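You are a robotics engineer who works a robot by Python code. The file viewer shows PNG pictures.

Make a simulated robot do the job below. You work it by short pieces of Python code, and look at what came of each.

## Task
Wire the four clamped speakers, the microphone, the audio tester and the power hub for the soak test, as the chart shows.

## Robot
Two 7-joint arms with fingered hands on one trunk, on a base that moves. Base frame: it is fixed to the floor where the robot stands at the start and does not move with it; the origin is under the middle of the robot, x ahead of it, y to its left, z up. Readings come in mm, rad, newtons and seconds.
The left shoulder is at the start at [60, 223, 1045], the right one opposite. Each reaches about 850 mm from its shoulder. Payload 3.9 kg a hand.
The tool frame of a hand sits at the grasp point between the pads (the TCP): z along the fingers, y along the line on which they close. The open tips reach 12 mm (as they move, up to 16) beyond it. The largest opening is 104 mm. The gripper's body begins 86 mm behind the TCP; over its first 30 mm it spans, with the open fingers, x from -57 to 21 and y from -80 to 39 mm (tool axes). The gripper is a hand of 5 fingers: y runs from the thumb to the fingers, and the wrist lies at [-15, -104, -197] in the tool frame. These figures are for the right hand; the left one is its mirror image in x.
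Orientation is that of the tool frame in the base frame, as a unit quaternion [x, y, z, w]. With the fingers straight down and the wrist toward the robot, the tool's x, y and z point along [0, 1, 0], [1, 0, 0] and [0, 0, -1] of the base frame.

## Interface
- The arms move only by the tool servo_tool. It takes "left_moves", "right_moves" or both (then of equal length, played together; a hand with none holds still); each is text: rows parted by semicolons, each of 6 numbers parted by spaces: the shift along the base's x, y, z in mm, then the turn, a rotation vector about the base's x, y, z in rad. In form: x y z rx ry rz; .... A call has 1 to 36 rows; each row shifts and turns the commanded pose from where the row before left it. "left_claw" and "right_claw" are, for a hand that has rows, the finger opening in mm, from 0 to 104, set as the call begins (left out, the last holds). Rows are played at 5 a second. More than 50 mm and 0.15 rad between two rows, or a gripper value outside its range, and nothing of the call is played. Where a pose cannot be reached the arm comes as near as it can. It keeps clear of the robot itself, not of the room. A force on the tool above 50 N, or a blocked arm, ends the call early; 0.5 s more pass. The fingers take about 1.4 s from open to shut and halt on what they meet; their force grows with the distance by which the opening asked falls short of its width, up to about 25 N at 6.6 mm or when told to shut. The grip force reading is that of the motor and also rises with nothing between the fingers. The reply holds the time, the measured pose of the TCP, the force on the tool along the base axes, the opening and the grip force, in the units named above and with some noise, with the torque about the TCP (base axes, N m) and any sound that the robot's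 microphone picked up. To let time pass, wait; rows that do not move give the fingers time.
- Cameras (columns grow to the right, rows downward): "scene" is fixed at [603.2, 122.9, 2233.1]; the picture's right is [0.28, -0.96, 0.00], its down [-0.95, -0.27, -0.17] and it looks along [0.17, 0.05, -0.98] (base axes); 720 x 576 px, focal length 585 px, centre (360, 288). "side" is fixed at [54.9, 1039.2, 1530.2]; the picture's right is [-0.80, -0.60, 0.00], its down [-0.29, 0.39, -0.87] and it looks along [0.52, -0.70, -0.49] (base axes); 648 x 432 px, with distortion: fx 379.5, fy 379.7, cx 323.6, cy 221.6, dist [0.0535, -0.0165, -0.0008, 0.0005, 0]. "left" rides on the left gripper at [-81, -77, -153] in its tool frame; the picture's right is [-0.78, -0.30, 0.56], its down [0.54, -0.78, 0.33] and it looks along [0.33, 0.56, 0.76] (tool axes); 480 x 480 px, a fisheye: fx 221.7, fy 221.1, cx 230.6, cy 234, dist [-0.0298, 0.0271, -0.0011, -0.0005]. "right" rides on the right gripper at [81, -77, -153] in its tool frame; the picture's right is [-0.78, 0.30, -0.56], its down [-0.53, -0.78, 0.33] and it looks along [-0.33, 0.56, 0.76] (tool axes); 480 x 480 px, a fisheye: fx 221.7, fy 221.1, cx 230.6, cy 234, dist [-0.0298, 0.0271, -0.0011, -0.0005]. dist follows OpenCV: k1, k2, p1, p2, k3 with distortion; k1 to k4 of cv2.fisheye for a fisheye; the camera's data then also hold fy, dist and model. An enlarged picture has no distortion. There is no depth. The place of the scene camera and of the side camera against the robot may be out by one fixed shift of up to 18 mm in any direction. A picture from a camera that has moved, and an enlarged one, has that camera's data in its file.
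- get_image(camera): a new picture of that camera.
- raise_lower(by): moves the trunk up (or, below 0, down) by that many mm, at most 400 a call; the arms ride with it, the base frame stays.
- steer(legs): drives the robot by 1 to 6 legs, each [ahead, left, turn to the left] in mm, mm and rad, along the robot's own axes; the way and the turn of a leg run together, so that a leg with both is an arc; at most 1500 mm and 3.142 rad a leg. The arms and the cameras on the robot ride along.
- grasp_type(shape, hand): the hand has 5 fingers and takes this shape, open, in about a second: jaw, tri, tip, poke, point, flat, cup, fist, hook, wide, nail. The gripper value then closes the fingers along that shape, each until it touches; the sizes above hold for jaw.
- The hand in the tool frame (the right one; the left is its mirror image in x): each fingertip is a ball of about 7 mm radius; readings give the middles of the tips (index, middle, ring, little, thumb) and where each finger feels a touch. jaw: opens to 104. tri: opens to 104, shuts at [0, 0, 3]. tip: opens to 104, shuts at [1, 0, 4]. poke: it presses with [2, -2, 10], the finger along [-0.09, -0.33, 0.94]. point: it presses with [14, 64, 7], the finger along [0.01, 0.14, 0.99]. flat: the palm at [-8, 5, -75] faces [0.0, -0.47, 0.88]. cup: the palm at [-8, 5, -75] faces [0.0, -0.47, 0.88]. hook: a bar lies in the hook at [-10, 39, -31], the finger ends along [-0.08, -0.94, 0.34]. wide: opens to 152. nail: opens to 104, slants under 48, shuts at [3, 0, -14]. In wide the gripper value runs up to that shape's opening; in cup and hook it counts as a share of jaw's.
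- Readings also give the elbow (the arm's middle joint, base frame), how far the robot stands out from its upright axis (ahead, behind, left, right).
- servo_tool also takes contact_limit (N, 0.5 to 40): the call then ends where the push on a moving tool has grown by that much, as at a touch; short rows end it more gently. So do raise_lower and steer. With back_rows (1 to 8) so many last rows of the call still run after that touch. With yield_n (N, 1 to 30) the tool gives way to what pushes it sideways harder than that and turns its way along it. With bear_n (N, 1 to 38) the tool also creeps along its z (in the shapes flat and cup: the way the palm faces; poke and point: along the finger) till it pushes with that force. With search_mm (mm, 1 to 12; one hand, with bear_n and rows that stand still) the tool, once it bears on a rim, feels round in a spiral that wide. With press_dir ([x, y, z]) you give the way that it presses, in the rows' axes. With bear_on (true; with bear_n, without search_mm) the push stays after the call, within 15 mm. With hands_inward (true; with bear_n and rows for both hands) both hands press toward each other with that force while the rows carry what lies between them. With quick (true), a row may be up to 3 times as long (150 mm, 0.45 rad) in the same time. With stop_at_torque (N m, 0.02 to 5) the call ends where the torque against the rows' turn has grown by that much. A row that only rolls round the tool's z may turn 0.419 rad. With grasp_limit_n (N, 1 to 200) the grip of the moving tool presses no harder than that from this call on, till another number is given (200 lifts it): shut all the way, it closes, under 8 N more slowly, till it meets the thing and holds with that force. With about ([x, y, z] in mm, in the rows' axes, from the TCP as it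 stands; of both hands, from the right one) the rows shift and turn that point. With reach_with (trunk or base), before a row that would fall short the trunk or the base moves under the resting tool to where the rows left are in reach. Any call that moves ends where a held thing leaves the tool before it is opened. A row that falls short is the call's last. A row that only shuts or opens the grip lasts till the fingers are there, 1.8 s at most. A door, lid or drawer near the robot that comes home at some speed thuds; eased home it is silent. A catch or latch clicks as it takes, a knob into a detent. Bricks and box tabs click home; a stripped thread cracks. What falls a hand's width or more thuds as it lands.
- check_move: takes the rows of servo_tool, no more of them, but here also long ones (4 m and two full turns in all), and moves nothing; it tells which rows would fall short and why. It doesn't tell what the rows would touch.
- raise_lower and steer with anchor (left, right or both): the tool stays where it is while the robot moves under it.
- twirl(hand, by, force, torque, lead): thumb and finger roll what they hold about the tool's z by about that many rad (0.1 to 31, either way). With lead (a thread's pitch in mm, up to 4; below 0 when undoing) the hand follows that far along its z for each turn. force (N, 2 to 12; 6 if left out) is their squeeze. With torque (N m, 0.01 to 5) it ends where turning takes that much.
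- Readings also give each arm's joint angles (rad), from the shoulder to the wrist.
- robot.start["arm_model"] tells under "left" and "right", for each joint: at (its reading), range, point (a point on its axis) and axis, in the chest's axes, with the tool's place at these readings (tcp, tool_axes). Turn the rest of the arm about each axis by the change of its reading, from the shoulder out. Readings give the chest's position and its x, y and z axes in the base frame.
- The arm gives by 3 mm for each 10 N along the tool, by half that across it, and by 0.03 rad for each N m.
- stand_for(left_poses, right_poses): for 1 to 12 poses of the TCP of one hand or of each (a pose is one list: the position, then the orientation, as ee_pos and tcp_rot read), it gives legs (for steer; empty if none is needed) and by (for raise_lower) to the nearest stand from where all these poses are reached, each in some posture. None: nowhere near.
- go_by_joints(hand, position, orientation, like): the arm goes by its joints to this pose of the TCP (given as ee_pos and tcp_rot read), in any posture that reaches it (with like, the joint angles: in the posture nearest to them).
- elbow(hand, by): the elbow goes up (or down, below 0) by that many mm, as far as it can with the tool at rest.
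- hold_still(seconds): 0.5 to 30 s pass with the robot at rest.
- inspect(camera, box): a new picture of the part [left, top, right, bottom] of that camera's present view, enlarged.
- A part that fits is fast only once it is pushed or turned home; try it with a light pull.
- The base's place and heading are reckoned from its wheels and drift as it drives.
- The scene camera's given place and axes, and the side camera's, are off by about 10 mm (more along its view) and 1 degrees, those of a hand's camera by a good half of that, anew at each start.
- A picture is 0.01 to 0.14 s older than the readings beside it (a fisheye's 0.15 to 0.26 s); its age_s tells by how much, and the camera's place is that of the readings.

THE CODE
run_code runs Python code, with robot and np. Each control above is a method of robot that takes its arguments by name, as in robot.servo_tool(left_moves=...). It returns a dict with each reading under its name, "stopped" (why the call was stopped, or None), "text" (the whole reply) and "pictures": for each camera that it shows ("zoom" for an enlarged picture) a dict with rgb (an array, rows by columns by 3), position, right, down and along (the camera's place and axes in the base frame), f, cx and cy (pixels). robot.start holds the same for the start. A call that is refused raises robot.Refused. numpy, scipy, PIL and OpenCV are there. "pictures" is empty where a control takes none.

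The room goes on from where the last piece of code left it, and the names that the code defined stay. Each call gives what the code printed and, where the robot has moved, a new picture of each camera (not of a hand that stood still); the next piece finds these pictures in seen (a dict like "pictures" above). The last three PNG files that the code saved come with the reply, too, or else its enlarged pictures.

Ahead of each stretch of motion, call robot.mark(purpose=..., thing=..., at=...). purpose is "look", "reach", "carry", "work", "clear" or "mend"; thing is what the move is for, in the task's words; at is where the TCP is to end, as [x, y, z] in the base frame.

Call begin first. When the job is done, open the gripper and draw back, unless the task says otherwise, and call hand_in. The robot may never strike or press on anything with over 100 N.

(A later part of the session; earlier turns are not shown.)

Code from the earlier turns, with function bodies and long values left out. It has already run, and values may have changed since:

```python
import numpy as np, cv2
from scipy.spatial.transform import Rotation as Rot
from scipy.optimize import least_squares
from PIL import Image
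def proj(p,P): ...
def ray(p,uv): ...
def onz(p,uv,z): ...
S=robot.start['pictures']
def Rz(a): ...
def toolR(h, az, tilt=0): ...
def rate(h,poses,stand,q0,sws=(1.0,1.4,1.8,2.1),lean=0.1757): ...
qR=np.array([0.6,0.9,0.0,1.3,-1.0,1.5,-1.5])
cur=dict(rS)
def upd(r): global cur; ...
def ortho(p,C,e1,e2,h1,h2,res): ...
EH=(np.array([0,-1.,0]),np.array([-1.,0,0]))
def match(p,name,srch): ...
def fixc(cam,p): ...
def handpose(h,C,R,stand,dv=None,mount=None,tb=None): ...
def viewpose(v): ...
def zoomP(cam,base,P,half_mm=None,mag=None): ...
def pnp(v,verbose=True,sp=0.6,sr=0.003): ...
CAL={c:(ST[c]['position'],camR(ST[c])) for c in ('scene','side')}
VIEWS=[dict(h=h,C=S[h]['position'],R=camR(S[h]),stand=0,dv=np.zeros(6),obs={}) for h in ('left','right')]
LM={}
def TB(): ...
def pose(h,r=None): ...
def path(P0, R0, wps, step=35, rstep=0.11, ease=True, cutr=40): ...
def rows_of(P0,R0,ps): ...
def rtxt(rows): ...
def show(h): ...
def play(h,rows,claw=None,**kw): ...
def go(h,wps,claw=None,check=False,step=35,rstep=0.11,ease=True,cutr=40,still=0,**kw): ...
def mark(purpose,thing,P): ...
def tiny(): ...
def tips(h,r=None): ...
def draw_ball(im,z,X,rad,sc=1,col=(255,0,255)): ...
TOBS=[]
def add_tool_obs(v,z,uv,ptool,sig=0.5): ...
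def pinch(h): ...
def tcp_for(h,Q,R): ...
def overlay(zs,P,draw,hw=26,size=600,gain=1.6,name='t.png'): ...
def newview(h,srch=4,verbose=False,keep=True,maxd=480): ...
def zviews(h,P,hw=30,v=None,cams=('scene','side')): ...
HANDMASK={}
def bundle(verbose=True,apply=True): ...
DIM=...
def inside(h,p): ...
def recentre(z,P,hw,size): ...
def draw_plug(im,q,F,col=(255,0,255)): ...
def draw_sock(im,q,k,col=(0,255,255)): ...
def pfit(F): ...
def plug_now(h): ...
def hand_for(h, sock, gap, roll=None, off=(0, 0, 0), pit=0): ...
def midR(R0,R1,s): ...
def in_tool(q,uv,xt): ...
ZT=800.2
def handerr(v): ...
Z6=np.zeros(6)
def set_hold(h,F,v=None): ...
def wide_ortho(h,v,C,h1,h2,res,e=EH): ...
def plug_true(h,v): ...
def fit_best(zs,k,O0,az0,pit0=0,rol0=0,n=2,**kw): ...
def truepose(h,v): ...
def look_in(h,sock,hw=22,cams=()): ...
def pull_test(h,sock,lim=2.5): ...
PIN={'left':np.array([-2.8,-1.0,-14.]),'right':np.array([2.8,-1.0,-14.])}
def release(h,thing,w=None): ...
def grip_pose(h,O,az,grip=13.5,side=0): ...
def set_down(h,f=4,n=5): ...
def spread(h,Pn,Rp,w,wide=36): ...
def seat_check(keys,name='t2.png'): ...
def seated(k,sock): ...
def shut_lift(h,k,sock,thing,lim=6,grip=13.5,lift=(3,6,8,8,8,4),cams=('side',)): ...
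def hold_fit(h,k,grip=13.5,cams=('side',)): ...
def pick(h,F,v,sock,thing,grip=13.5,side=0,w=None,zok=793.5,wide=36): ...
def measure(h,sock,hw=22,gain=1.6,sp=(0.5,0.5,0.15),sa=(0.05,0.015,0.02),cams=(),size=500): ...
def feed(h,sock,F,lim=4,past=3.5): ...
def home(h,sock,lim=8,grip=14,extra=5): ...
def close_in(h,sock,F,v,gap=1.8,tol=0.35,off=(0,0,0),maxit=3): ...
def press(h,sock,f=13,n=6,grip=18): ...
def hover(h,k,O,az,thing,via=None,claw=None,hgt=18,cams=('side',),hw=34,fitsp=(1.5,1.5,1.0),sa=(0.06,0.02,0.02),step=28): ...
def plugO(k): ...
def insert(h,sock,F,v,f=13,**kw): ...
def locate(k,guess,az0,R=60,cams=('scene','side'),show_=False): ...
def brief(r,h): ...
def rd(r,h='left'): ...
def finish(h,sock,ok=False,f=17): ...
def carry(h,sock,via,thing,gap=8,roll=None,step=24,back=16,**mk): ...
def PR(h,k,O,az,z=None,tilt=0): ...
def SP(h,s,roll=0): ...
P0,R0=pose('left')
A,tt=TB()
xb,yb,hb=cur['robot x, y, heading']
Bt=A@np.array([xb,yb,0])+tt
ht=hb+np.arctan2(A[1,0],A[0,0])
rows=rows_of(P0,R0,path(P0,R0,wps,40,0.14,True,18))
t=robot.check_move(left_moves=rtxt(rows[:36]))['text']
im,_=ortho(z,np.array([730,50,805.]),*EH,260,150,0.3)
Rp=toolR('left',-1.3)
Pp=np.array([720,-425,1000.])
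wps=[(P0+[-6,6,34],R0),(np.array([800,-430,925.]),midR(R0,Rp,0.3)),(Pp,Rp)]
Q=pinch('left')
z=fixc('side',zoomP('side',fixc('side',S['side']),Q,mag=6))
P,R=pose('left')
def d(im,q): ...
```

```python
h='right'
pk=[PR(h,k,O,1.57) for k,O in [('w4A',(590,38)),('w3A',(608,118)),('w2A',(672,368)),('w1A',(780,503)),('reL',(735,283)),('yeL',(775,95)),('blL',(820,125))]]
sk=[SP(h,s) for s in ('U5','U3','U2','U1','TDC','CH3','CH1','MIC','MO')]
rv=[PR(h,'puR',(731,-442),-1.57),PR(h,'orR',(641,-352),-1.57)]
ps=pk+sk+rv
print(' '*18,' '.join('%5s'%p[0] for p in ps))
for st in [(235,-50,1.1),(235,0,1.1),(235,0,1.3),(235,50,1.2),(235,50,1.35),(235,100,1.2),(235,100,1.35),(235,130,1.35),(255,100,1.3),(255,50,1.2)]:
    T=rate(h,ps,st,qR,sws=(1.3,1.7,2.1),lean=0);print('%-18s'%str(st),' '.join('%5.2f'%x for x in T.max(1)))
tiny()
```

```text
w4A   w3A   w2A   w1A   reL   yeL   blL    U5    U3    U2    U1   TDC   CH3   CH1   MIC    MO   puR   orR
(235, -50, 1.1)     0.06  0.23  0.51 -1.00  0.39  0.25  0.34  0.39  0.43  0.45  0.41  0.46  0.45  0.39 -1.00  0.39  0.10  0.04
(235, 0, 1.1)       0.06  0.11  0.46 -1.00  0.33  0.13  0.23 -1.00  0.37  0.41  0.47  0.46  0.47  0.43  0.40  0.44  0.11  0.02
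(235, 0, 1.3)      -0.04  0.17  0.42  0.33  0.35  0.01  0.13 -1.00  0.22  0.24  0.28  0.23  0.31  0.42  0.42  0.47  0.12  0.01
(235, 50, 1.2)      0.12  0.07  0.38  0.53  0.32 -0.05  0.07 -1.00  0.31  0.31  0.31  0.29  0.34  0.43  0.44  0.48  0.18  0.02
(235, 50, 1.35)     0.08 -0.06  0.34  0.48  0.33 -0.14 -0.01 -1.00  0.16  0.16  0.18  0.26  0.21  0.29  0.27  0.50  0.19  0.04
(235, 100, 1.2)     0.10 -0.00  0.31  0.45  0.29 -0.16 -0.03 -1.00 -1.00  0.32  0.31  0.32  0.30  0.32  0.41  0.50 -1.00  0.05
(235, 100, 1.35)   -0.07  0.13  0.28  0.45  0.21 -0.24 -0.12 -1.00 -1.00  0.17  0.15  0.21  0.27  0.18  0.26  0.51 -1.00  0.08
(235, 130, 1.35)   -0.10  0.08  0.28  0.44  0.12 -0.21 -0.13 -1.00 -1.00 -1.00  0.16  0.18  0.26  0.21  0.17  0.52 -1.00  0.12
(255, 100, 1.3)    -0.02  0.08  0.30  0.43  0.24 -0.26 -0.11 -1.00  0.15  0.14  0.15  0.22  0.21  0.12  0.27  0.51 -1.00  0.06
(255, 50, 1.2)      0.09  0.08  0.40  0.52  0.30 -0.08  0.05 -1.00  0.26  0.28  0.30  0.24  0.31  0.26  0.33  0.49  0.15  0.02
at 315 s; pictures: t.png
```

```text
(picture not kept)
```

```python
print(' '*18,' '.join('%5s'%p[0] for p in ps))
for st in [(235,-100,1.1),(235,-150,1.0),(235,-150,1.15),(235,-200,1.0),(235,-200,1.15),(235,-250,1.1),(235,-120,0.95),(235,25,1.2),(235,-30,1.15)]:
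    T=rate(h,ps,st,qR,sws=(1.0,1.3,1.7,2.1),lean=0);print('%-18s'%str(st),' '.join('%5.2f'%x for x in T.max(1)))
for st in [(235,-200,1.1)]:
    T=rate(h,ps,st,qR,sws=(0.7,1.0,1.3,1.7,2.1,2.5),lean=0);print(T.round(2).T)
import dis
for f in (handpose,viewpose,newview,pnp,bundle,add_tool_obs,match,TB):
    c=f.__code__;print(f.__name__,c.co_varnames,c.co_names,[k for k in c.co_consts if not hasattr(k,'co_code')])
print(LM.keys());print(HANDMASK);print(len(VIEWS),len(TOBS),TOBS[:2] if isinstance(TOBS,list) else TOBS)
tiny()
```

```text
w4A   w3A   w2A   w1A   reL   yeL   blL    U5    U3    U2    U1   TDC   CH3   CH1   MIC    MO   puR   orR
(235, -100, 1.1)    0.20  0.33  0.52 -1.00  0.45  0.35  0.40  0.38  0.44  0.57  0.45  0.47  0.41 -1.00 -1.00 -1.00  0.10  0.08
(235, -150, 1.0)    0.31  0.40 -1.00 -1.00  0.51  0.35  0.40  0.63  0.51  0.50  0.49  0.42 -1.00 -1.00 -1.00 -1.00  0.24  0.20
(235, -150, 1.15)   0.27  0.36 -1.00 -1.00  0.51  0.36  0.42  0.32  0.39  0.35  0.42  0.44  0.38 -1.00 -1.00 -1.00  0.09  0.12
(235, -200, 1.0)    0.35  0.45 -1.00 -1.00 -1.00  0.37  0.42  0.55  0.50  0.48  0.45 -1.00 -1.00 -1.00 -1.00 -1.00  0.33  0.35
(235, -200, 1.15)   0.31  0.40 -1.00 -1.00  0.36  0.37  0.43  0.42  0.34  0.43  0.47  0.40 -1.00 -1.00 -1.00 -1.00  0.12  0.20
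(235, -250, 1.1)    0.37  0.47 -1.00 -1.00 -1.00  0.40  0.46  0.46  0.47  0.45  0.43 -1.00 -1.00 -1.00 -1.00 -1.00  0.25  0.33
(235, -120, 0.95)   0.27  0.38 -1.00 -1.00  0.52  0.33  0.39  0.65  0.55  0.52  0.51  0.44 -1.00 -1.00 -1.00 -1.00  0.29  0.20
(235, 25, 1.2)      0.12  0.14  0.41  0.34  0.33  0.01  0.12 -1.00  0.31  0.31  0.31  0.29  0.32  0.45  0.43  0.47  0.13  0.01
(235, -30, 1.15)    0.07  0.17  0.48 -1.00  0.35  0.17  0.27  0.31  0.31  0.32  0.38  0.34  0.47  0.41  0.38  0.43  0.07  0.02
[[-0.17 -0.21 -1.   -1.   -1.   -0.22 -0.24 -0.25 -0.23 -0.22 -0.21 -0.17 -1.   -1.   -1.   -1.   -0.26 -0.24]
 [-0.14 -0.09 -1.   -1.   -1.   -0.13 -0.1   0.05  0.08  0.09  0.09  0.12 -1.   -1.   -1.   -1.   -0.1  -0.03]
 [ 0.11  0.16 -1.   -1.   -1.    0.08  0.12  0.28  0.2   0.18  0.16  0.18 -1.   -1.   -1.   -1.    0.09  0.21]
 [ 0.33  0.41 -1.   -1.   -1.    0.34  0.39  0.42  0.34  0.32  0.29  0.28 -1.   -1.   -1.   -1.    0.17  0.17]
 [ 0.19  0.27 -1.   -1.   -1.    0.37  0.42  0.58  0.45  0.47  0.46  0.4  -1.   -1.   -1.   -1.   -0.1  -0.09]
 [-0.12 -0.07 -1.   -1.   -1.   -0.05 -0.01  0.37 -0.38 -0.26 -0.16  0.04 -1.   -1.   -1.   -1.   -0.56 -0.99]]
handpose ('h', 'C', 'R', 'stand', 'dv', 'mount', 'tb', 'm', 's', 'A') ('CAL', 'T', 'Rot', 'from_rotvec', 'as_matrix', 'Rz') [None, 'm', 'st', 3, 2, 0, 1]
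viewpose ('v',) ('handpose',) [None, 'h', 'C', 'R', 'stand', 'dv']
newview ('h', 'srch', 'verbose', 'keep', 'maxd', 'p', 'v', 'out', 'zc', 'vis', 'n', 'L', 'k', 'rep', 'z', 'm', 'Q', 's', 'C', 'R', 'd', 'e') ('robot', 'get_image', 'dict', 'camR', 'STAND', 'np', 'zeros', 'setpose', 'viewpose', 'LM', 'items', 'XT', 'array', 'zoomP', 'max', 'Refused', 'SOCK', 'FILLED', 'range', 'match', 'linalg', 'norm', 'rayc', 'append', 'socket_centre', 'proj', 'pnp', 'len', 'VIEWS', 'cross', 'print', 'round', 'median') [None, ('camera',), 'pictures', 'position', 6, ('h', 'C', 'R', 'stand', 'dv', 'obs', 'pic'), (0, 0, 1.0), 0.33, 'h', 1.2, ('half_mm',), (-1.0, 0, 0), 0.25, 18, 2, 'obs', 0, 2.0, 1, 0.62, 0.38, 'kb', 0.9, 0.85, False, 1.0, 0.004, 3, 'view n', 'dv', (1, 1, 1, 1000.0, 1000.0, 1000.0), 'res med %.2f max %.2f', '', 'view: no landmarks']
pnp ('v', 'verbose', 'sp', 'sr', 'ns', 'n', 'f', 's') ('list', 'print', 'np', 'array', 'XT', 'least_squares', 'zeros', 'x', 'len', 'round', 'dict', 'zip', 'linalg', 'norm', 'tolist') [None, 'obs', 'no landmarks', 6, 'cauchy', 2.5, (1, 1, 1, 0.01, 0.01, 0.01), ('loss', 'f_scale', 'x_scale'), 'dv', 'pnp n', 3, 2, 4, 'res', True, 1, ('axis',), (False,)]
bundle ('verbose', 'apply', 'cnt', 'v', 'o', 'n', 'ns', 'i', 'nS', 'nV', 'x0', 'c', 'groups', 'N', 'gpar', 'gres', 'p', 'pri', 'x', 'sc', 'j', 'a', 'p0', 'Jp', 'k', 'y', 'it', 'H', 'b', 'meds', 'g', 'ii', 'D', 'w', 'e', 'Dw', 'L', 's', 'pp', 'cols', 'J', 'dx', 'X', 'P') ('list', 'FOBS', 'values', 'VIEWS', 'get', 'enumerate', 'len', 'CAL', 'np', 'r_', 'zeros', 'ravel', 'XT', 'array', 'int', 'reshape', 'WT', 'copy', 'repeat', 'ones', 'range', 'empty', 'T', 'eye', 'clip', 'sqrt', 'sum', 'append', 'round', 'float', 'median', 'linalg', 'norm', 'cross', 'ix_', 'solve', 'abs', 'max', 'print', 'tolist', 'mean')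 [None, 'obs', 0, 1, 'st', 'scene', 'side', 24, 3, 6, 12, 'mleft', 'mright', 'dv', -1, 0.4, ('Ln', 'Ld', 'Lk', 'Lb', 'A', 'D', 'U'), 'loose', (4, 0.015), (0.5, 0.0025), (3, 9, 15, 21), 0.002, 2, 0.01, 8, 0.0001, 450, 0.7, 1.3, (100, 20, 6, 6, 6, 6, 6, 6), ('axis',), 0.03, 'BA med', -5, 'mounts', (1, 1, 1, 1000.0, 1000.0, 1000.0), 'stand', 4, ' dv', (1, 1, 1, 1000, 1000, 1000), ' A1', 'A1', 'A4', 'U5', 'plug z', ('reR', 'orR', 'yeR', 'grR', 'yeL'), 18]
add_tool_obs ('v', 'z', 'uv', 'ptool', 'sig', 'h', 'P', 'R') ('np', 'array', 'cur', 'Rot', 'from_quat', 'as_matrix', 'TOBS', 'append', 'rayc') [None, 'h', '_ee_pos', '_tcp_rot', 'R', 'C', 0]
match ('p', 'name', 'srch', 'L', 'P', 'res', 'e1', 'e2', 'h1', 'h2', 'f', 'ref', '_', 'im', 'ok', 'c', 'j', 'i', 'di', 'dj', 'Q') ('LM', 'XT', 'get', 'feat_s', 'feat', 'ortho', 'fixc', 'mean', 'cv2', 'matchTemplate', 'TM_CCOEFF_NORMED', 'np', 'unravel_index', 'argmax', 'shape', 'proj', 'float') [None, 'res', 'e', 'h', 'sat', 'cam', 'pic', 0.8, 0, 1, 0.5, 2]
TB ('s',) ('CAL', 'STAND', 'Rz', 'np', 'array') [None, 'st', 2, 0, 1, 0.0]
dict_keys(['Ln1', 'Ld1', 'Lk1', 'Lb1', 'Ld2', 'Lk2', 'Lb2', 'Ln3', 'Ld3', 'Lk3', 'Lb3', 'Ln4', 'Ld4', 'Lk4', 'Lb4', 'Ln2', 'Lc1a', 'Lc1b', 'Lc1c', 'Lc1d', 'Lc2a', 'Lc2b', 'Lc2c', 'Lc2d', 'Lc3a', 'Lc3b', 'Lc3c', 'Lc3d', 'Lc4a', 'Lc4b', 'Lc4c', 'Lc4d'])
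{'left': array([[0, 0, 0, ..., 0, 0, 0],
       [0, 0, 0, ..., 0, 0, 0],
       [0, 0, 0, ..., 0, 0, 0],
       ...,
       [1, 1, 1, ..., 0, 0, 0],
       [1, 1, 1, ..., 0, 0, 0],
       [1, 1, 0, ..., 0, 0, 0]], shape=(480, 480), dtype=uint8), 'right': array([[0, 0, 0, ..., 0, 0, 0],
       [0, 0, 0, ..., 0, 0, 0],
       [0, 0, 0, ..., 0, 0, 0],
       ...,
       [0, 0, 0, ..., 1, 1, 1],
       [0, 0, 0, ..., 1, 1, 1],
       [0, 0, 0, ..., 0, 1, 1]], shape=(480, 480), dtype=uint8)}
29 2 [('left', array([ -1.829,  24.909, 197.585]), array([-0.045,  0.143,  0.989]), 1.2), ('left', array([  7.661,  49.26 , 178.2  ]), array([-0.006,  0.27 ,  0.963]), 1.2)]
at 315 s; pictures: t.png
```

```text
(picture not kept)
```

```python
def base_now():
    A,tt=TB();xb,yb,hb=cur['robot x, y, heading'];B=A@np.array([xb,yb,0])+tt;return np.array([B[0],B[1],hb+np.arctan2(A[1,0],A[0,0])])
def legs_to(pts):
    s=base_now();out=[]
    for p in pts:
        d=(Rz(-s[2])@np.array([p[0]-s[0],p[1]-s[1],0]))[:2];th=p[2]-s[2]
        V=np.eye(2) if abs(th)<1e-6 else np.array([[np.sin(th),-(1-np.cos(th))],[1-np.cos(th),np.sin(th)]])/th
        v=np.linalg.solve(V,d);out.append([float(v[0]),float(v[1]),float(th)]);s=np.array(p,float)
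    return out
print(base_now())
legs=legs_to([(212,-260,0.12),(228,-145,1.0)]);print(legs)
mark('reach','white lead 4',np.array([590,22,811.]))
r=upd(robot.steer(legs=legs));print(r['stopped'],base_now(),cur['stands out']);show('right')
CAL['st'].append(CAL['st'][-1].copy());STAND=len(CAL['st'])-1
```

```text
[ 222.388 -380.485   -0.752]
[[-48.87922998795418, 114.88935536288214, 0.8724896184352702], [77.10649115653594, 91.87117182919967, 0.88]]
None [ 229.121 -145.616    0.956] [435.0, 319.0, 560.0, 361.0]
 P [ 505.4   96.6 1562.7] az 145.1 pitch 0.0 roll 0.0 F [0.6 0.8 0.5] w 104.0 gf 0.2 margin -0.00 j6 elbow [ 565. -173. 1534.]
at 320 s; pictures: scene, right, left, side
```

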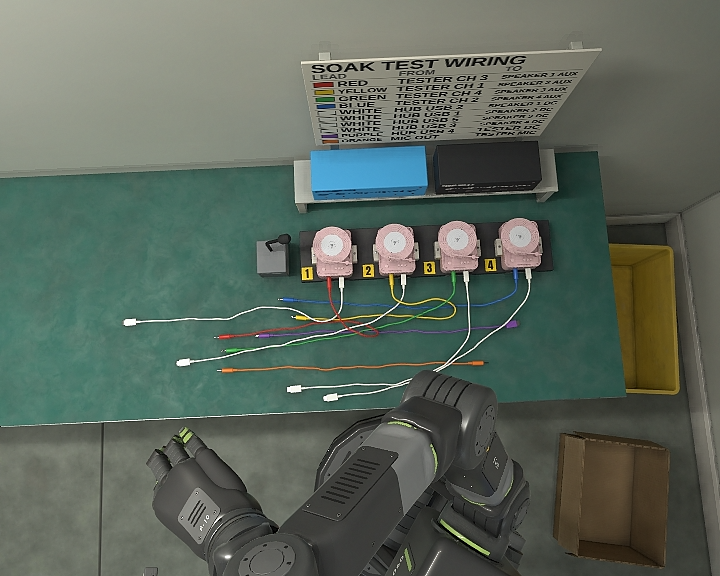

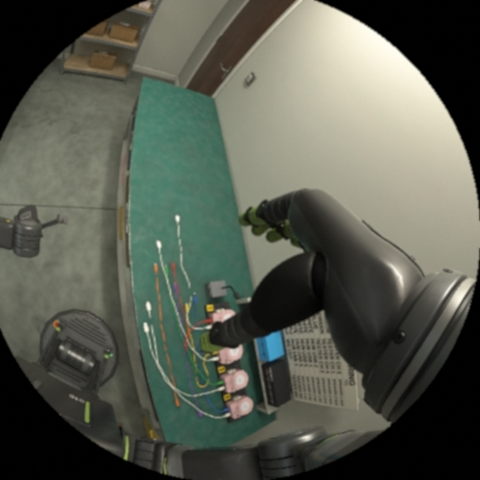

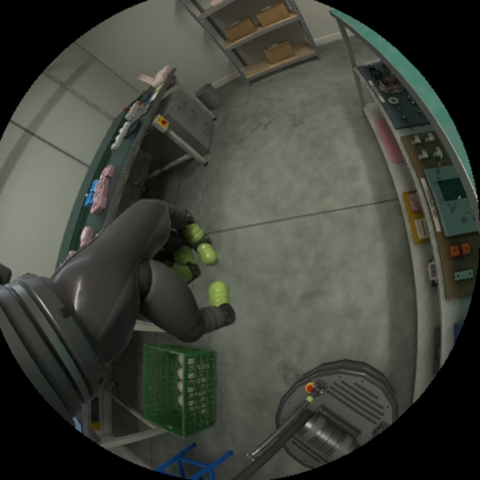

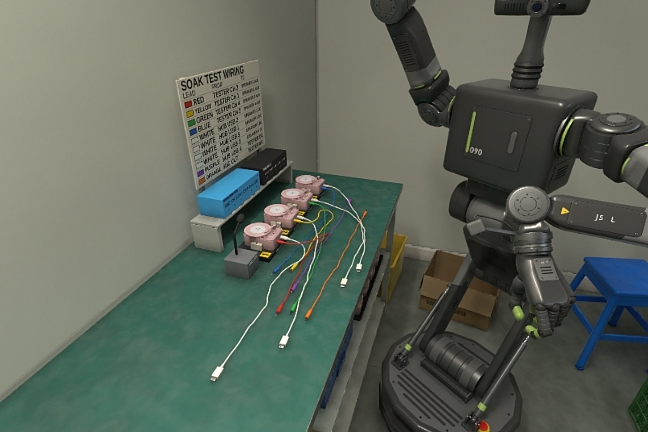

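```python
for k,s in [('reR','A1'),('w1C','D1'),('yeR','A2'),('w2C','D2'),('grR','A3'),('w3C','D3'),('blR','A4'),('w4C','D4')]: seated(k,s)
G4=locate('w4A',(590,25),1.57,show_=True)
G3=locate('w3A',(608,105),1.57)
def layout(C,h1,h2,res=0.5,name='t.png',mag=2):
    C=np.array(C,float);z=fixc('scene',zoomP('scene',fixc('scene',S['scene']),C,mag=mag))
    im,_=ortho(z,C,*EH,h1,h2,res);im=np.ascontiguousarray(np.clip(im*1.15,0,255).astype(np.uint8))
    for Y in range(int((C[1]-h1)//100+1)*100,int(C[1]+h1),100):
        u=int((C[1]-Y+h1)/res);cv2.line(im,(u,0),(u,10),(255,255,0),1);cv2.putText(im,str(Y),(u+2,22),0,0.45,(255,255,0),1)
    for X in range(int((C[0]-h2)//50+1)*50,int(C[0]+h2),50):
        u=int((C[0]-X+h2)/res);cv2.line(im,(0,u),(10,u),(255,255,0),1);cv2.putText(im,str(X),(12,u+4),0,0.45,(255,255,0),1)
    Image.fromarray(im).save(name)
layout((730,-250,805),300,190,0.4,mag=3)
```

```text
A1 shoulder-socket [-0.11 -0.02  0.19] score 61
D1 shoulder-socket [-1.39  0.05 -0.02] score 85
A2 shoulder-socket [0.04 0.16 0.71] score 44
D2 shoulder-socket [-0.93  0.14 -0.17] score 85
A3 shoulder-socket [-0.1   0.08  0.2 ] score 52
D3 shoulder-socket [-0.67 -0.02 -0.07] score 91
A4 shoulder-socket [0.02 0.45 0.22] score 41
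D4 shoulder-socket [-0.84  0.09  0.17] score 91
 plug O [574.6  25.5 806.6] tip [573.71  34.47 807.14] az 95.6 pit 3.2 rol 0.1 score 108
 plug O [599.2 110.7 805.8] tip [598.81 119.7  806.3 ] az 92.5 pit 3.1 rol 0.0 score 103
at 320 s; pictures: t3.png, t.png
```

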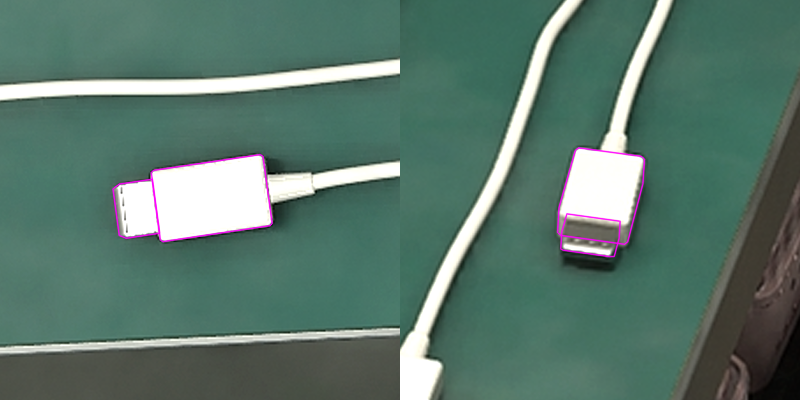

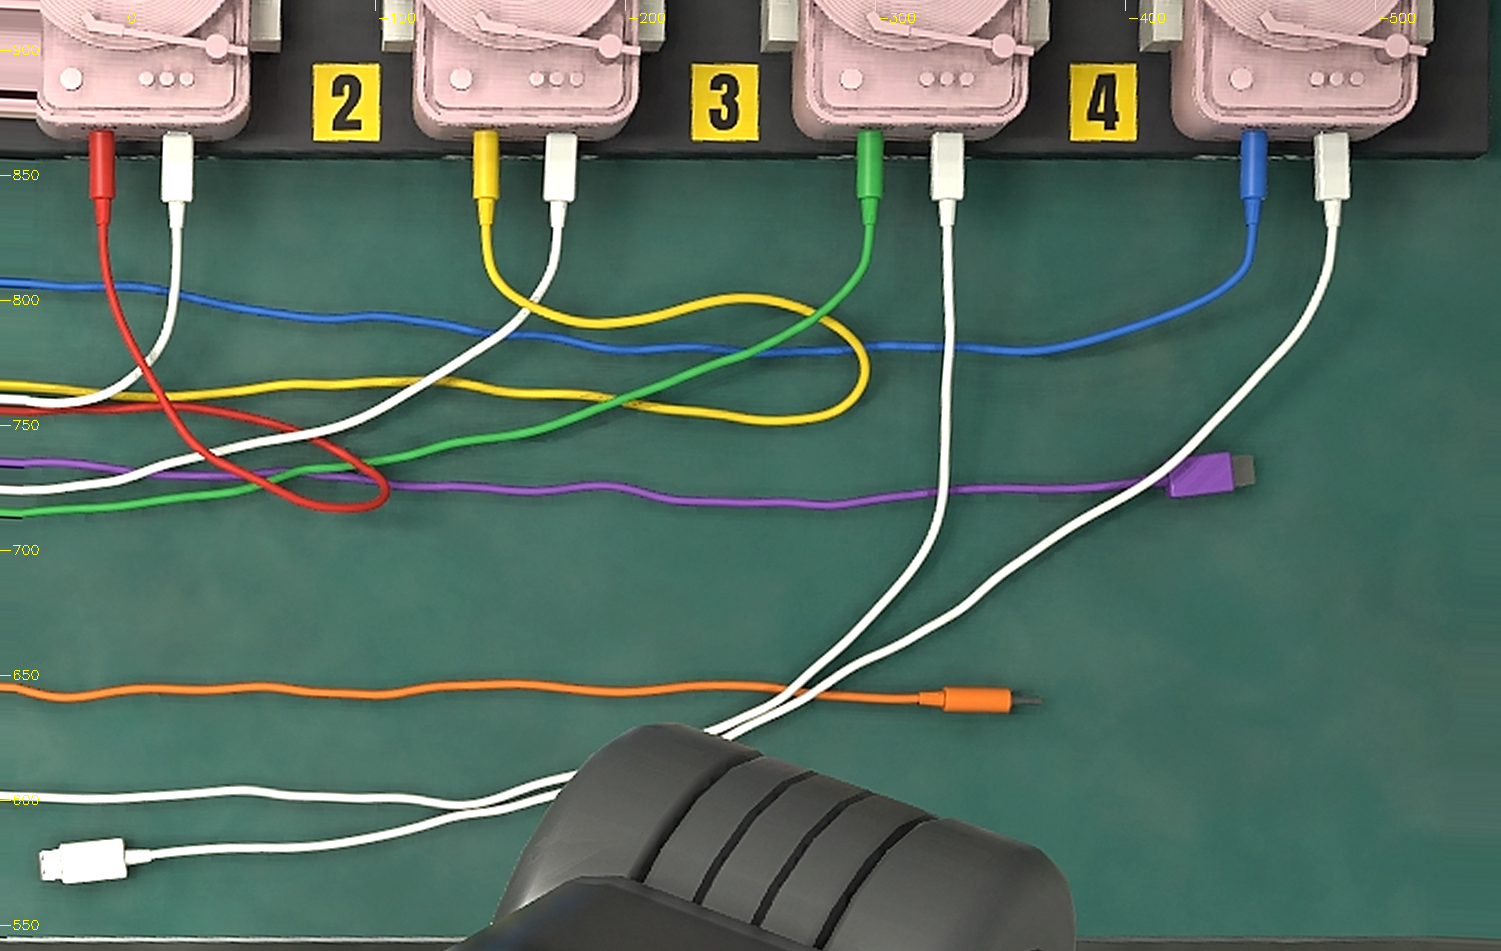

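```python
PINS={('right','nail'):np.array([2.8,-1,-14.]),('left','nail'):np.array([-2.8,-1,-14.]),('right','tip'):np.array([1.,0,4]),('left','tip'):np.array([-1.,0,4])}
ZDS={'nail':ZT-7.5,'tip':ZT+10.5};SH={'left':'nail','right':'jaw'}
def shape(h,s):
    r=upd(robot.grasp_type(shape=s,hand=h));SH[h]=s;PIN[h]=PINS[(h,s)].copy();print(r['stopped'],cur[h+'_gripper_width'],cur[h+'_fingertips'])
def grip_pose(h,O,az,grip=13.5,side=0):
    a=np.array([np.cos(az),np.sin(az),0]);R=toolR(h,az,0);P=tcp_for(h,np.array(O)-a*grip+R[:,1]*side,R);P[2]=ZDS[SH[h]];return P,R
h='right'
shape(h,'tip')
P0,R0=pose(h);Pn,Rp=grip_pose(h,G4['O'],G4['az'],15)
via=[(np.array([570,60,1200.]),midR(R0,Rp,0.7))]
wps=via+[(Pn+[0,0,80],Rp),(Pn+[0,0,22],Rp)]
rows=rows_of(P0,R0,path(P0,R0,wps,45,0.13,True,30));t=robot.check_move(right_moves=rtxt(rows[:36]))['text'];print(len(rows),t[:900]);tiny()
```

```text
None 103.6 [[1.5, 58.2, 2.7], [-8.7, -3.4, -43.0], [-24.4, -8.2, -50.3], [-37.2, -8.8, -56.1], [0.0, -59.0, 2.5]]
19 every row is in reach
right fingertips at the last pose, as now bent (base frame): [[603.0, 213.0, 831.0], [551.0, 179.0, 877.0], [553.0, 162.0, 884.0], [557.0, 151.0, 890.0], [496.0, 165.0, 832.0]]
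at 321 s; pictures: scene, side, t.png
```

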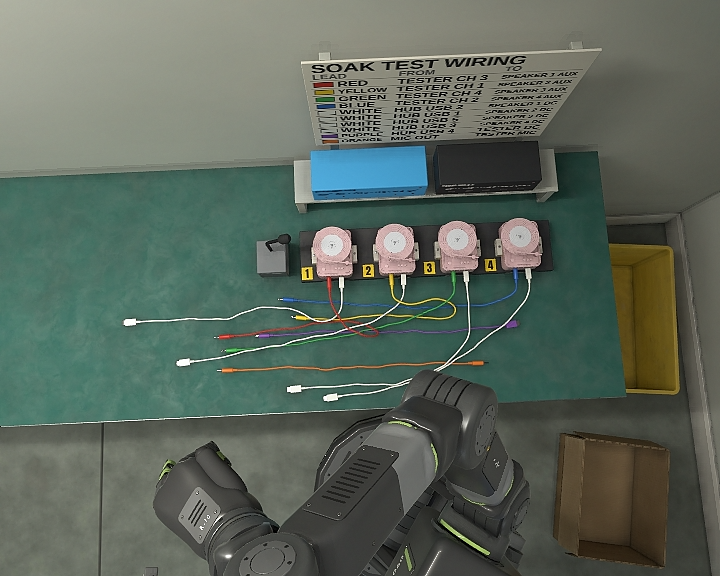

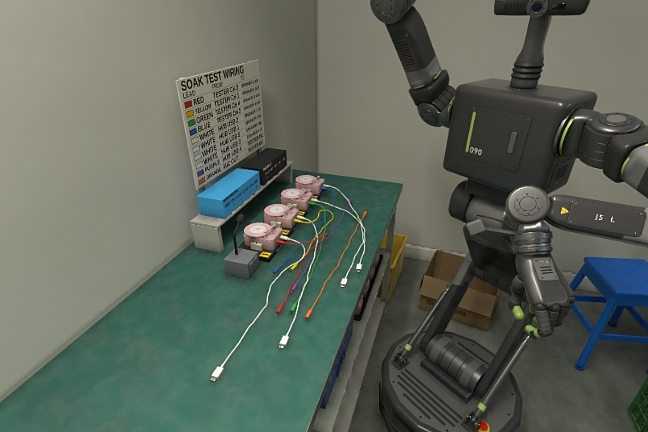

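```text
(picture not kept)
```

```python
mark('reach','white lead 4',Pn)
r=play(h,rows+[Z6]*3,claw=23);print(cur['right_fingertips'],cur['right_joint angles'])
v=newview(h,srch=20,verbose=True,maxd=560)
print(handerr(v))
v_,zs=zviews(h,G4['O']+[0,-12,12],cams=('side',),hw=45,v=v)
T=tips(h);print(T)
def d(im,q):
    draw_plug(im,q,G4)
    for i in (0,4): draw_ball(im,q,T[i],7,col=(255,255,0))
overlay(zs,G4['O']+[0,-12,12],d,hw=40,size=700,gain=1.3);
```

```text
t 326.3   P [577.6   8.1 834.6] az 95.5 pitch 0.2 roll 0.0 F [-0.3 -0.2 -0.3] w 21.7 gf 0.1 margin 0.23 j3 elbow [ 703. -108. 1212.]
[[-0.1, 17.9, 4.6], [-8.8, -4.1, -47.7], [-25.4, -6.8, -54.4], [-36.0, -8.6, -61.3], [0.4, -19.1, 3.1]] [1.477, 0.494, -2.337, 2.142, -2.407, 1.578, -0.332]
view n 2 dv [  0.5   0.7   0.2 -12.    2.7   6.2] res med 0.06 max 0.06 ['CH1', 'CH2']
[-1.979 -2.202 -0.332]
[[595.387   9.712 830.01 ]
 [574.313  -1.217 882.273]
 [573.224 -18.018 888.926]
 [572.453 -28.762 895.795]
 [558.511   6.636 831.49 ]]
at 326 s; pictures: scene, right, side, t.png
```

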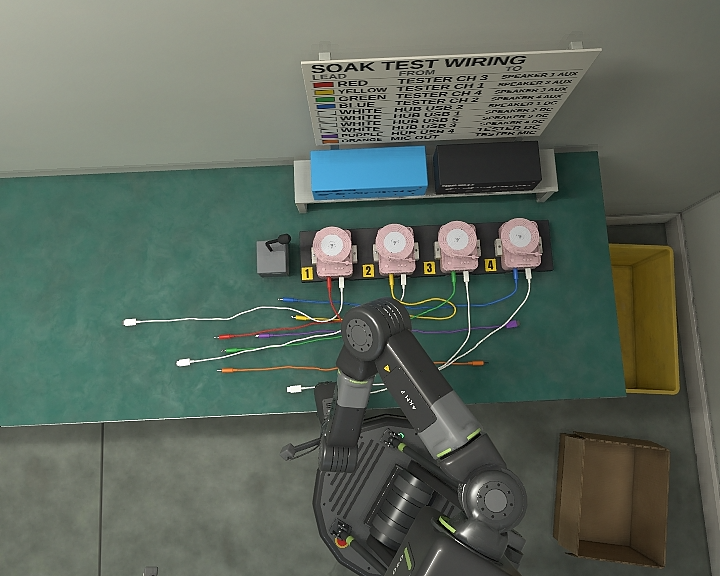

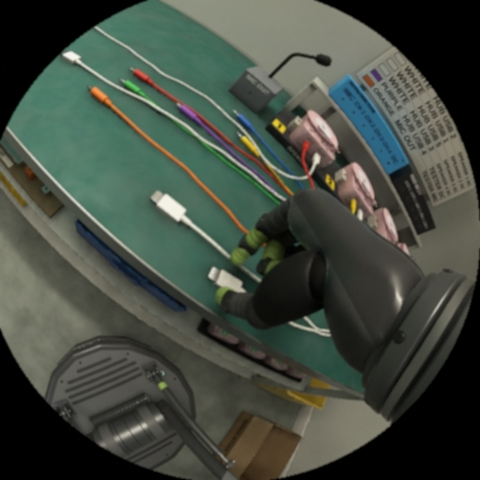

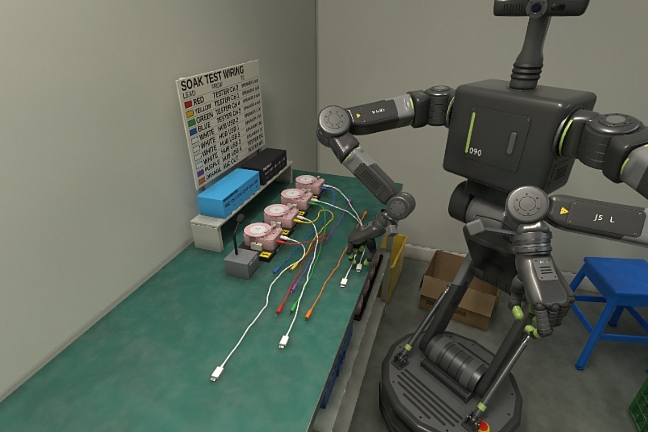

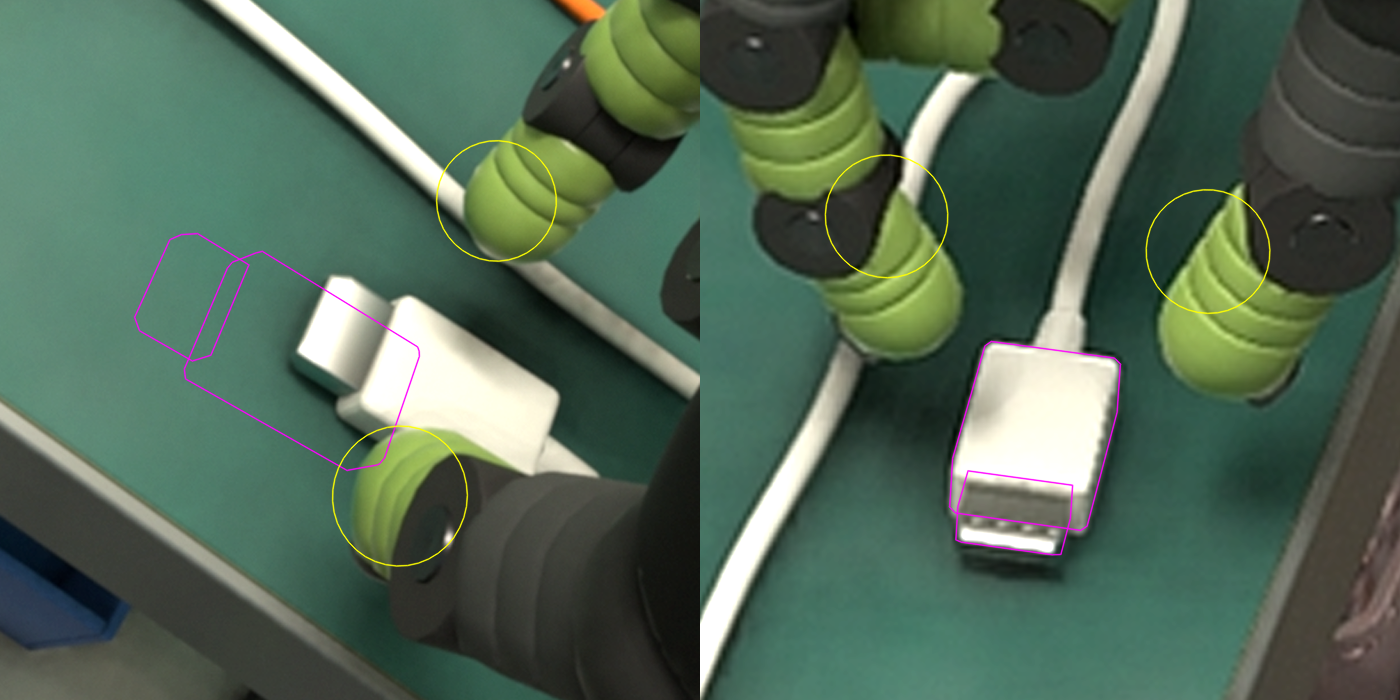

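```python
print(len(VIEWS),VIEWS[-1]['h'],list(VIEWS[-1]['obs']))
if VIEWS[-1]['h']=='right' and VIEWS[-1]['stand']==STAND: VIEWS.pop()
qs_=overlay(zs,G4['O']+[0,-12,12],None,hw=40,size=700,gain=1.3)
Ti=onz(qs_[1],(900-700,297),T[0][2]);Tt=onz(qs_[1],(1228-700,330),T[4][2]);Ti=np.ravel(Ti);Tt=np.ravel(Tt)
print(Ti-T[0],Tt-T[4])
dd=((Ti-T[0])+(Tt-T[4]))/2;CAL['st'][STAND][:2]+=dd[:2]
GP={}
for k,g in [('w3A',(600,100)),('w2A',(672,355)),('orL',(652,258)),('grL',(700,250)),('reL',(735,270)),('puL',(731,170)),('yeL',(775,82)),('blL',(820,112)),('w1A',(780,490))]:
    print(k,end='');GP[k]=locate(k,g,1.57)
GP['w4A']=G4
v=newview(h,srch=10,verbose=True,maxd=640,keep=False)
ims=[]
for k in ('w4A','w3A','orL','grL','reL','puL','yeL','blL','w2A'):
    G=GP[k]
    try: _,z1=zviews(h,G['O'],cams=(),hw=40,v=v)
    except Exception as e: print(k,e);continue
    q=recentre(z1[0],G['O']-G['R'][:,0]*10,30,300);im=np.clip(q['rgb']*1.1,0,255).astype(np.uint8);draw_plug(im,q,G);ims.append(im)
ims+= [np.zeros_like(ims[0])]*(10-len(ims))
Image.fromarray(np.vstack([np.hstack(ims[:5]),np.hstack(ims[5:10])])).save('t.png')
```

```text
29 left ['Ln4', 'Ld4', 'Lk4', 'Lb4', 'Lc4a', 'Lc4b', 'Lc4d', 'A4', 'CH3', 'CH4', 'TDC', 'U1', 'U2', 'U3', 'U4', 'U5']
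[-5.565 14.829 -0.   ] [-5.717 14.139  0.   ]
w3A plug O [599.2 110.7 805.9] tip [598.84 119.67 806.41] az 92.3 pit 3.4 rol 0.2 score 101
w2A plug O [674.4 377.2 805.3] tip [673.64 386.19 805.4 ] az 94.6 pit 0.5 rol -2.9 score 94
orL plug O [651.7 274.5 805.8] tip [651.97 288.07 805.78] az 89.0 pit -0.1 rol 0.0 score 80
grL plug O [698.6 264.  805.7] tip [698.16 277.61 805.87] az 92.0 pit 0.6 rol 0.0 score 66
reL plug O [732.1 280.7 806.1] tip [731.6  294.27 805.9 ] az 92.2 pit -0.7 rol 0.0 score 85
puL plug O [730.5 184.8 806.2] tip [730.45 193.78 806.09] az 90.1 pit -0.7 rol 0.0 score 76
yeL plug O [771.7  94.  806.1] tip [773.57 107.52 806.24] az 82.2 pit 0.8 rol 0.0 score 62
blL plug O [817.3 124.4 806.4] tip [818.94 137.88 806.23] az 83.1 pit -0.8 rol 0.0 score 74
w1A plug O [778.2 508.  806. ] tip [777.89 517.03 806.34] az 92.1 pit 2.3 rol -1.3 score 85
no landmarks
no landmarks
view: no landmarks
at 326 s; pictures: t.png
```

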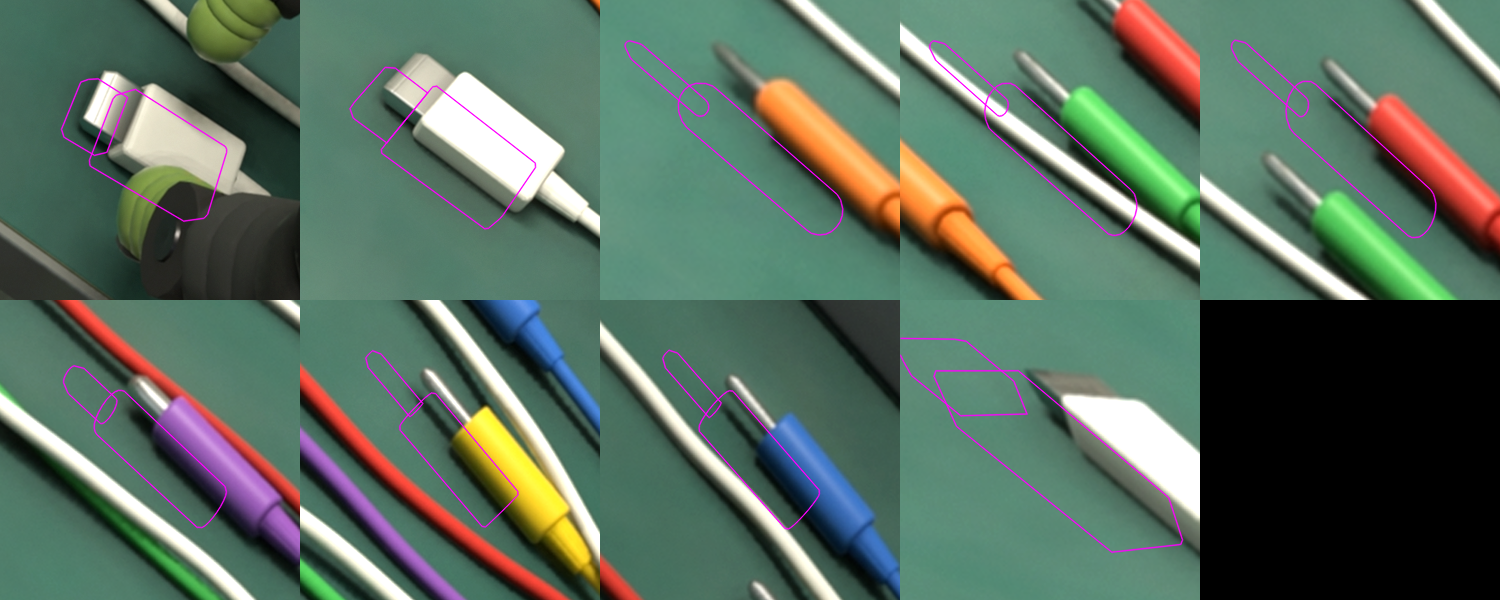

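```python
man={'orL':(75,-4),'grL':(80,1),'reL':(84,9),'puL':(59,9),'yeL':(57,15),'blL':(64,20),'w3A':(30,-17),'w4A':(20,-7)}
obs={}
for k,dxy in man.items():
    G=GP[k];_,z1=zviews(h,G['O'],cams=(),hw=40,v=v);q=recentre(z1[0],G['O']-G['R'][:,0]*10,30,300)
    uv=proj(q,G['O'])[0]+dxy;dw=np.ravel(ray(q,uv));C_,R_=viewpose(v);obs[k]=(G['O'],R_@dw/np.linalg.norm(dw))
def solve_stand(v,obs,free_dv=True):
    s0=CAL['st'][STAND].copy()
    def f(x):
        CAL['st'][STAND]=s0+x[:3];C_,R_=handpose(v['h'],v['C'],v['R'],STAND,dv=x[3:])
        out=[]
        for P,d in obs.values():
            e=R_@(P-C_);e/=np.linalg.norm(e);out.append(np.cross(e,d)/0.0015)
        return np.r_[np.ravel(out),x[3:6]/3,x[6:]/0.008]
    s=least_squares(f,np.zeros(9),loss='soft_l1',x_scale=[1,1,.003,1,1,1,.003,.003,.003]);rr=f(s.x);v['dv']=s.x[3:].copy()
    print('stand',CAL['st'][STAND],'dv',s.x[3:],'res',np.linalg.norm(rr[:-6].reshape(-1,3),axis=1).round(1))
solve_stand(v,obs)
def plug_obs(v,Gs,n=1):
    o={}
    for k,G in Gs.items():
        try: _,z1=zviews(v['h'],G['O'],cams=(),hw=36,v=v)
        except Exception as e: continue
        F_=fit_best(z1,k,G['O'],G['az'],G['pit'],G['rol'],n=n,sp=(1.5,1.5,0.02),sa=(0.004,0.004,0.004))
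        C_,R_=viewpose(v);c=F_['O']-F_['R'][:,0]*8;d=R_@(c-C_);o[k]=(G['O']-G['R'][:,0]*8,d/np.linalg.norm(d));print(k,(F_['O']-G['O']).round(1),int(F_['score']),end='; ')
    print();return o
Gs={k:GP[k] for k in man}
obs=plug_obs(v,Gs);solve_stand(v,obs)
print(base_now(),handerr(v))
```

```text
stand [-10.285  -9.668  -0.274] dv [-1.792  0.977  2.98   0.001 -0.003  0.002] res [1.2 1.5 0.8 2.1 1.1 0.2 0.8 0.7]
orL [-0.4 -1.  -0. ] 34; grL [-0.2 -0.4 -0. ] 34; reL [-1.2 -0.8 -0. ] 42; puL [-0.7 -0.4  0. ] 49; yeL [-0.1 -0.1  0. ] 28; blL [-2.4  0.2 -0. ] 38; w3A [-0.2  0.3 -0. ] 34; w4A [ 0.1 -0.1 -0. ] 37; 
stand [-10.744 -10.103  -0.274] dv [-1.757  0.962  2.896  0.003 -0.003  0.003] res [0.7 0.7 0.4 0.3 0.8 1.2 0.9 0.6]
[ 228.044 -145.45     0.998] [ 0.542  0.742 -3.756]
at 326 s; pictures: 2155_zoom.png, 2156_zoom.png, 2157_zoom.png
```

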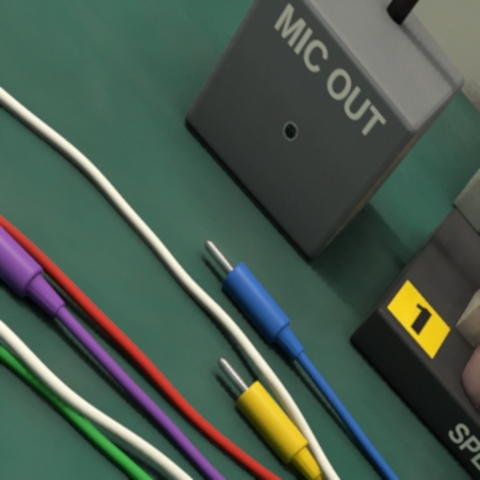

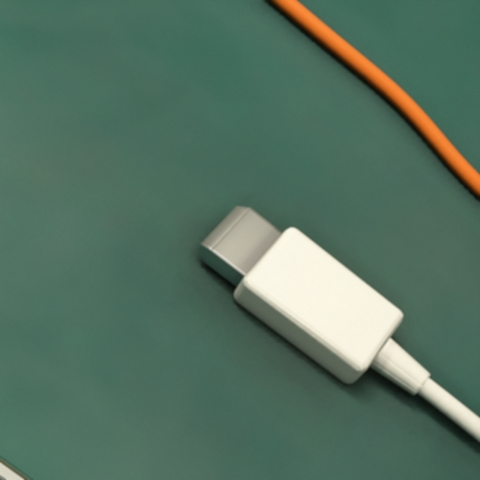

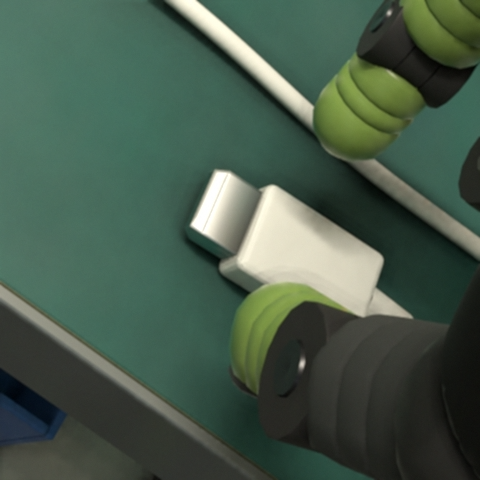

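```python
def fold_mount(v):
    h=v['h'];C1,R1=viewpose(v)
    def f(m):
        C_,R_=handpose(h,v['C'],v['R'],v['stand'],mount=m);return np.r_[C_-C1,Rot.from_matrix(R_@R1.T).as_rotvec()*300]
    s=least_squares(f,CAL['m'+h],x_scale=[1,1,1,.003,.003,.003]);CAL['m'+h]=s.x;v['dv']=np.zeros(6);print('mount',s.x,np.abs(s.fun).max())
fold_mount(v)
T=np.mean([tips(h,upd(robot.hold_still(seconds=0.5))) if False else tips(h)],0)
v_,zs=zviews(h,(T[0]+T[4])/2,cams=('side',),hw=40,v=v)
def d(im,q):
    draw_plug(im,q,G4)
    for i in (0,4): draw_ball(im,q,T[i],7,col=(255,255,0))
qs_=overlay(zs,(T[0]+T[4])/2,d,hw=36,size=900,gain=1.3);print(T[[0,4]])
```

```text
mount [-2.582  0.268  7.228  0.002 -0.007 -0.   ] 5.6843418860808015e-12
[[587.372  25.315 830.01 ]
 [550.66   20.674 831.49 ]]
at 326 s; pictures: t.png
```

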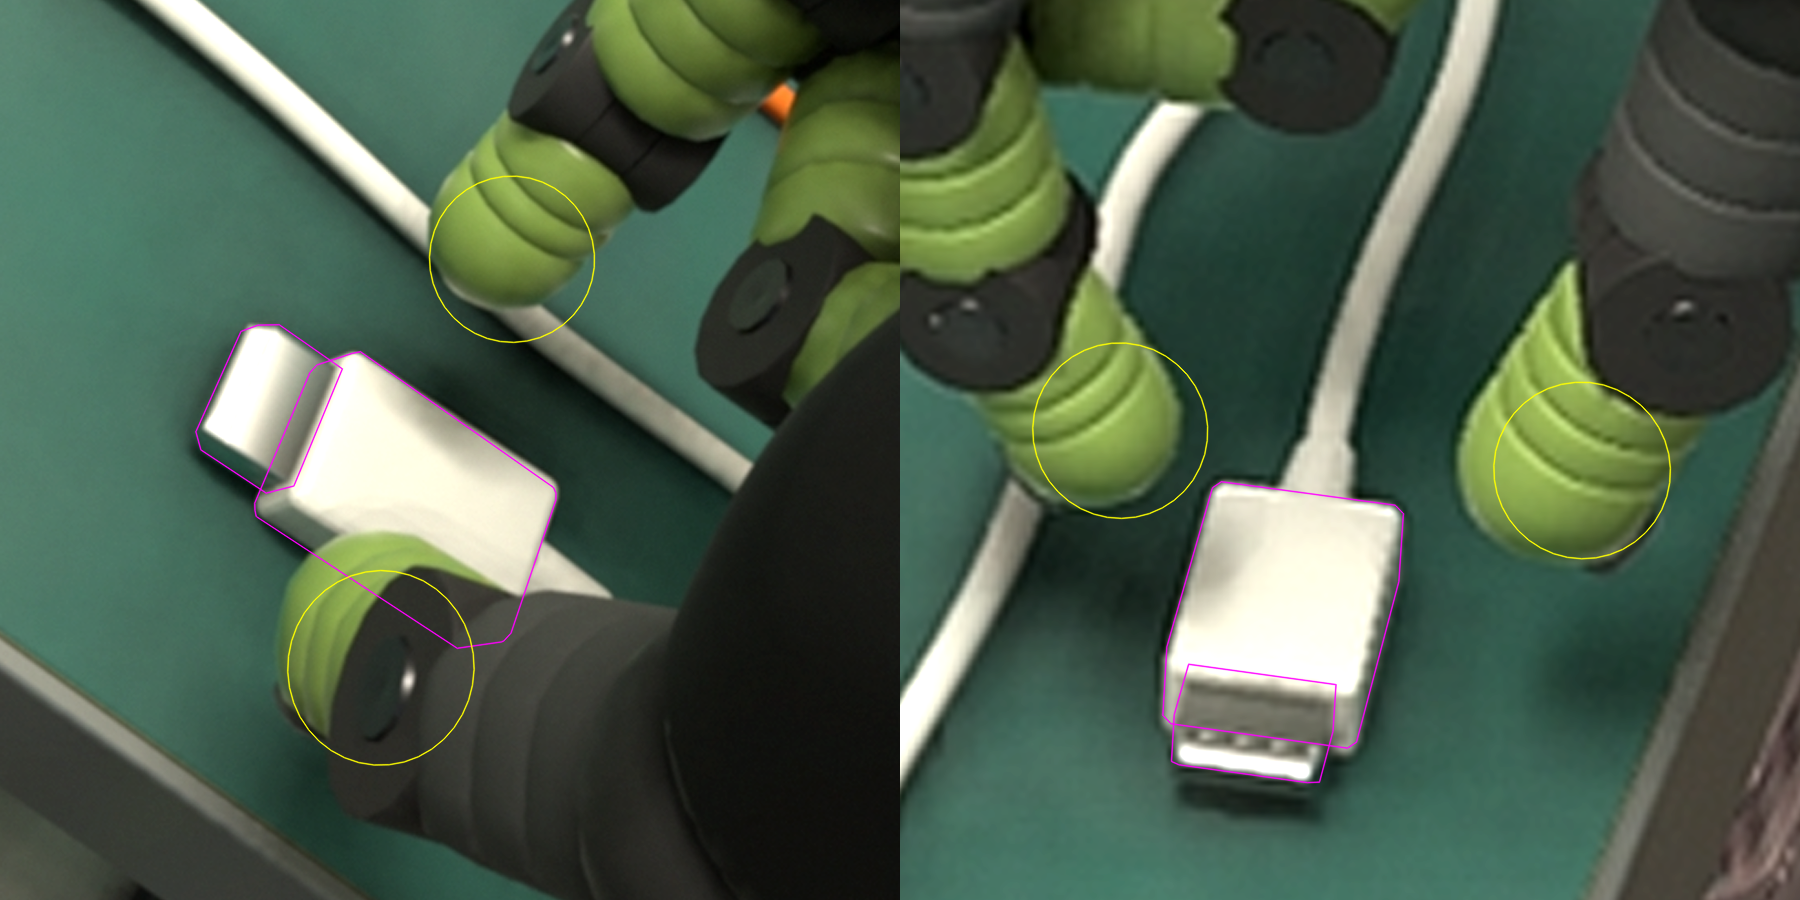

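```python
def tri2(o):
    A_=np.zeros((3,3));b=np.zeros(3)
    for q,uv in o:
        d=np.ravel(ray(q,uv));d=d/np.linalg.norm(d);M_=np.eye(3)-np.outer(d,d);A_+=M_;b+=M_@q['position']
    X=np.linalg.solve(A_,b);return X,[np.round(proj(q,X)[0]-uv,1).tolist() for q,uv in o]
Xi,ei=tri2([(qs_[0],(510,228)),(qs_[1],(196,416))]);Xt,et=tri2([(qs_[0],(380,632)),(qs_[1],(654,468))])
print(Xi-T[0],ei,Xt-T[4],et)
dd=((Xi-T[0])+(Xt-T[4]))/2
C1,R1=viewpose(v);CAL['st'][STAND][:2]+=dd[:2]
def f(m):
    C_,R_=handpose(h,v['C'],v['R'],v['stand'],mount=m);return np.r_[C_-C1,Rot.from_matrix(R_@R1.T).as_rotvec()*300]
CAL['mright']=least_squares(f,CAL['mright'],x_scale=[1,1,1,.003,.003,.003]).x;print(CAL['mright'],handerr(v),base_now())
v_,zs=zviews(h,G4['O'],cams=('side',),hw=40,v=v)
F=fit_best(zs,'w4A',G4['O'],G4['az'],sp=(1.5,1.5,1.5),sa=(0.06,0.04,0.03));pfit(F)
overlay(zs,F['O']-F['R'][:,0]*8,lambda im,q:draw_plug(im,q,F),hw=24,gain=1.0,size=800);
```

```text
[1.258 2.111 2.163] [[3.8, -2.4], [2.9, 3.8]] [1.86  1.629 0.818] [[0.7, -0.7], [0.7, 0.6]]
[-1.836  2.541  6.772  0.002 -0.007 -0.   ] [-0.  0.  0.] [ 229.603 -143.58     0.998]
 plug O [574.5  25.3 806.5] tip [573.43  34.19 807.08] az 97.0 pit 3.6 rol -1.1 score 77
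at 326 s; pictures: t.png
```

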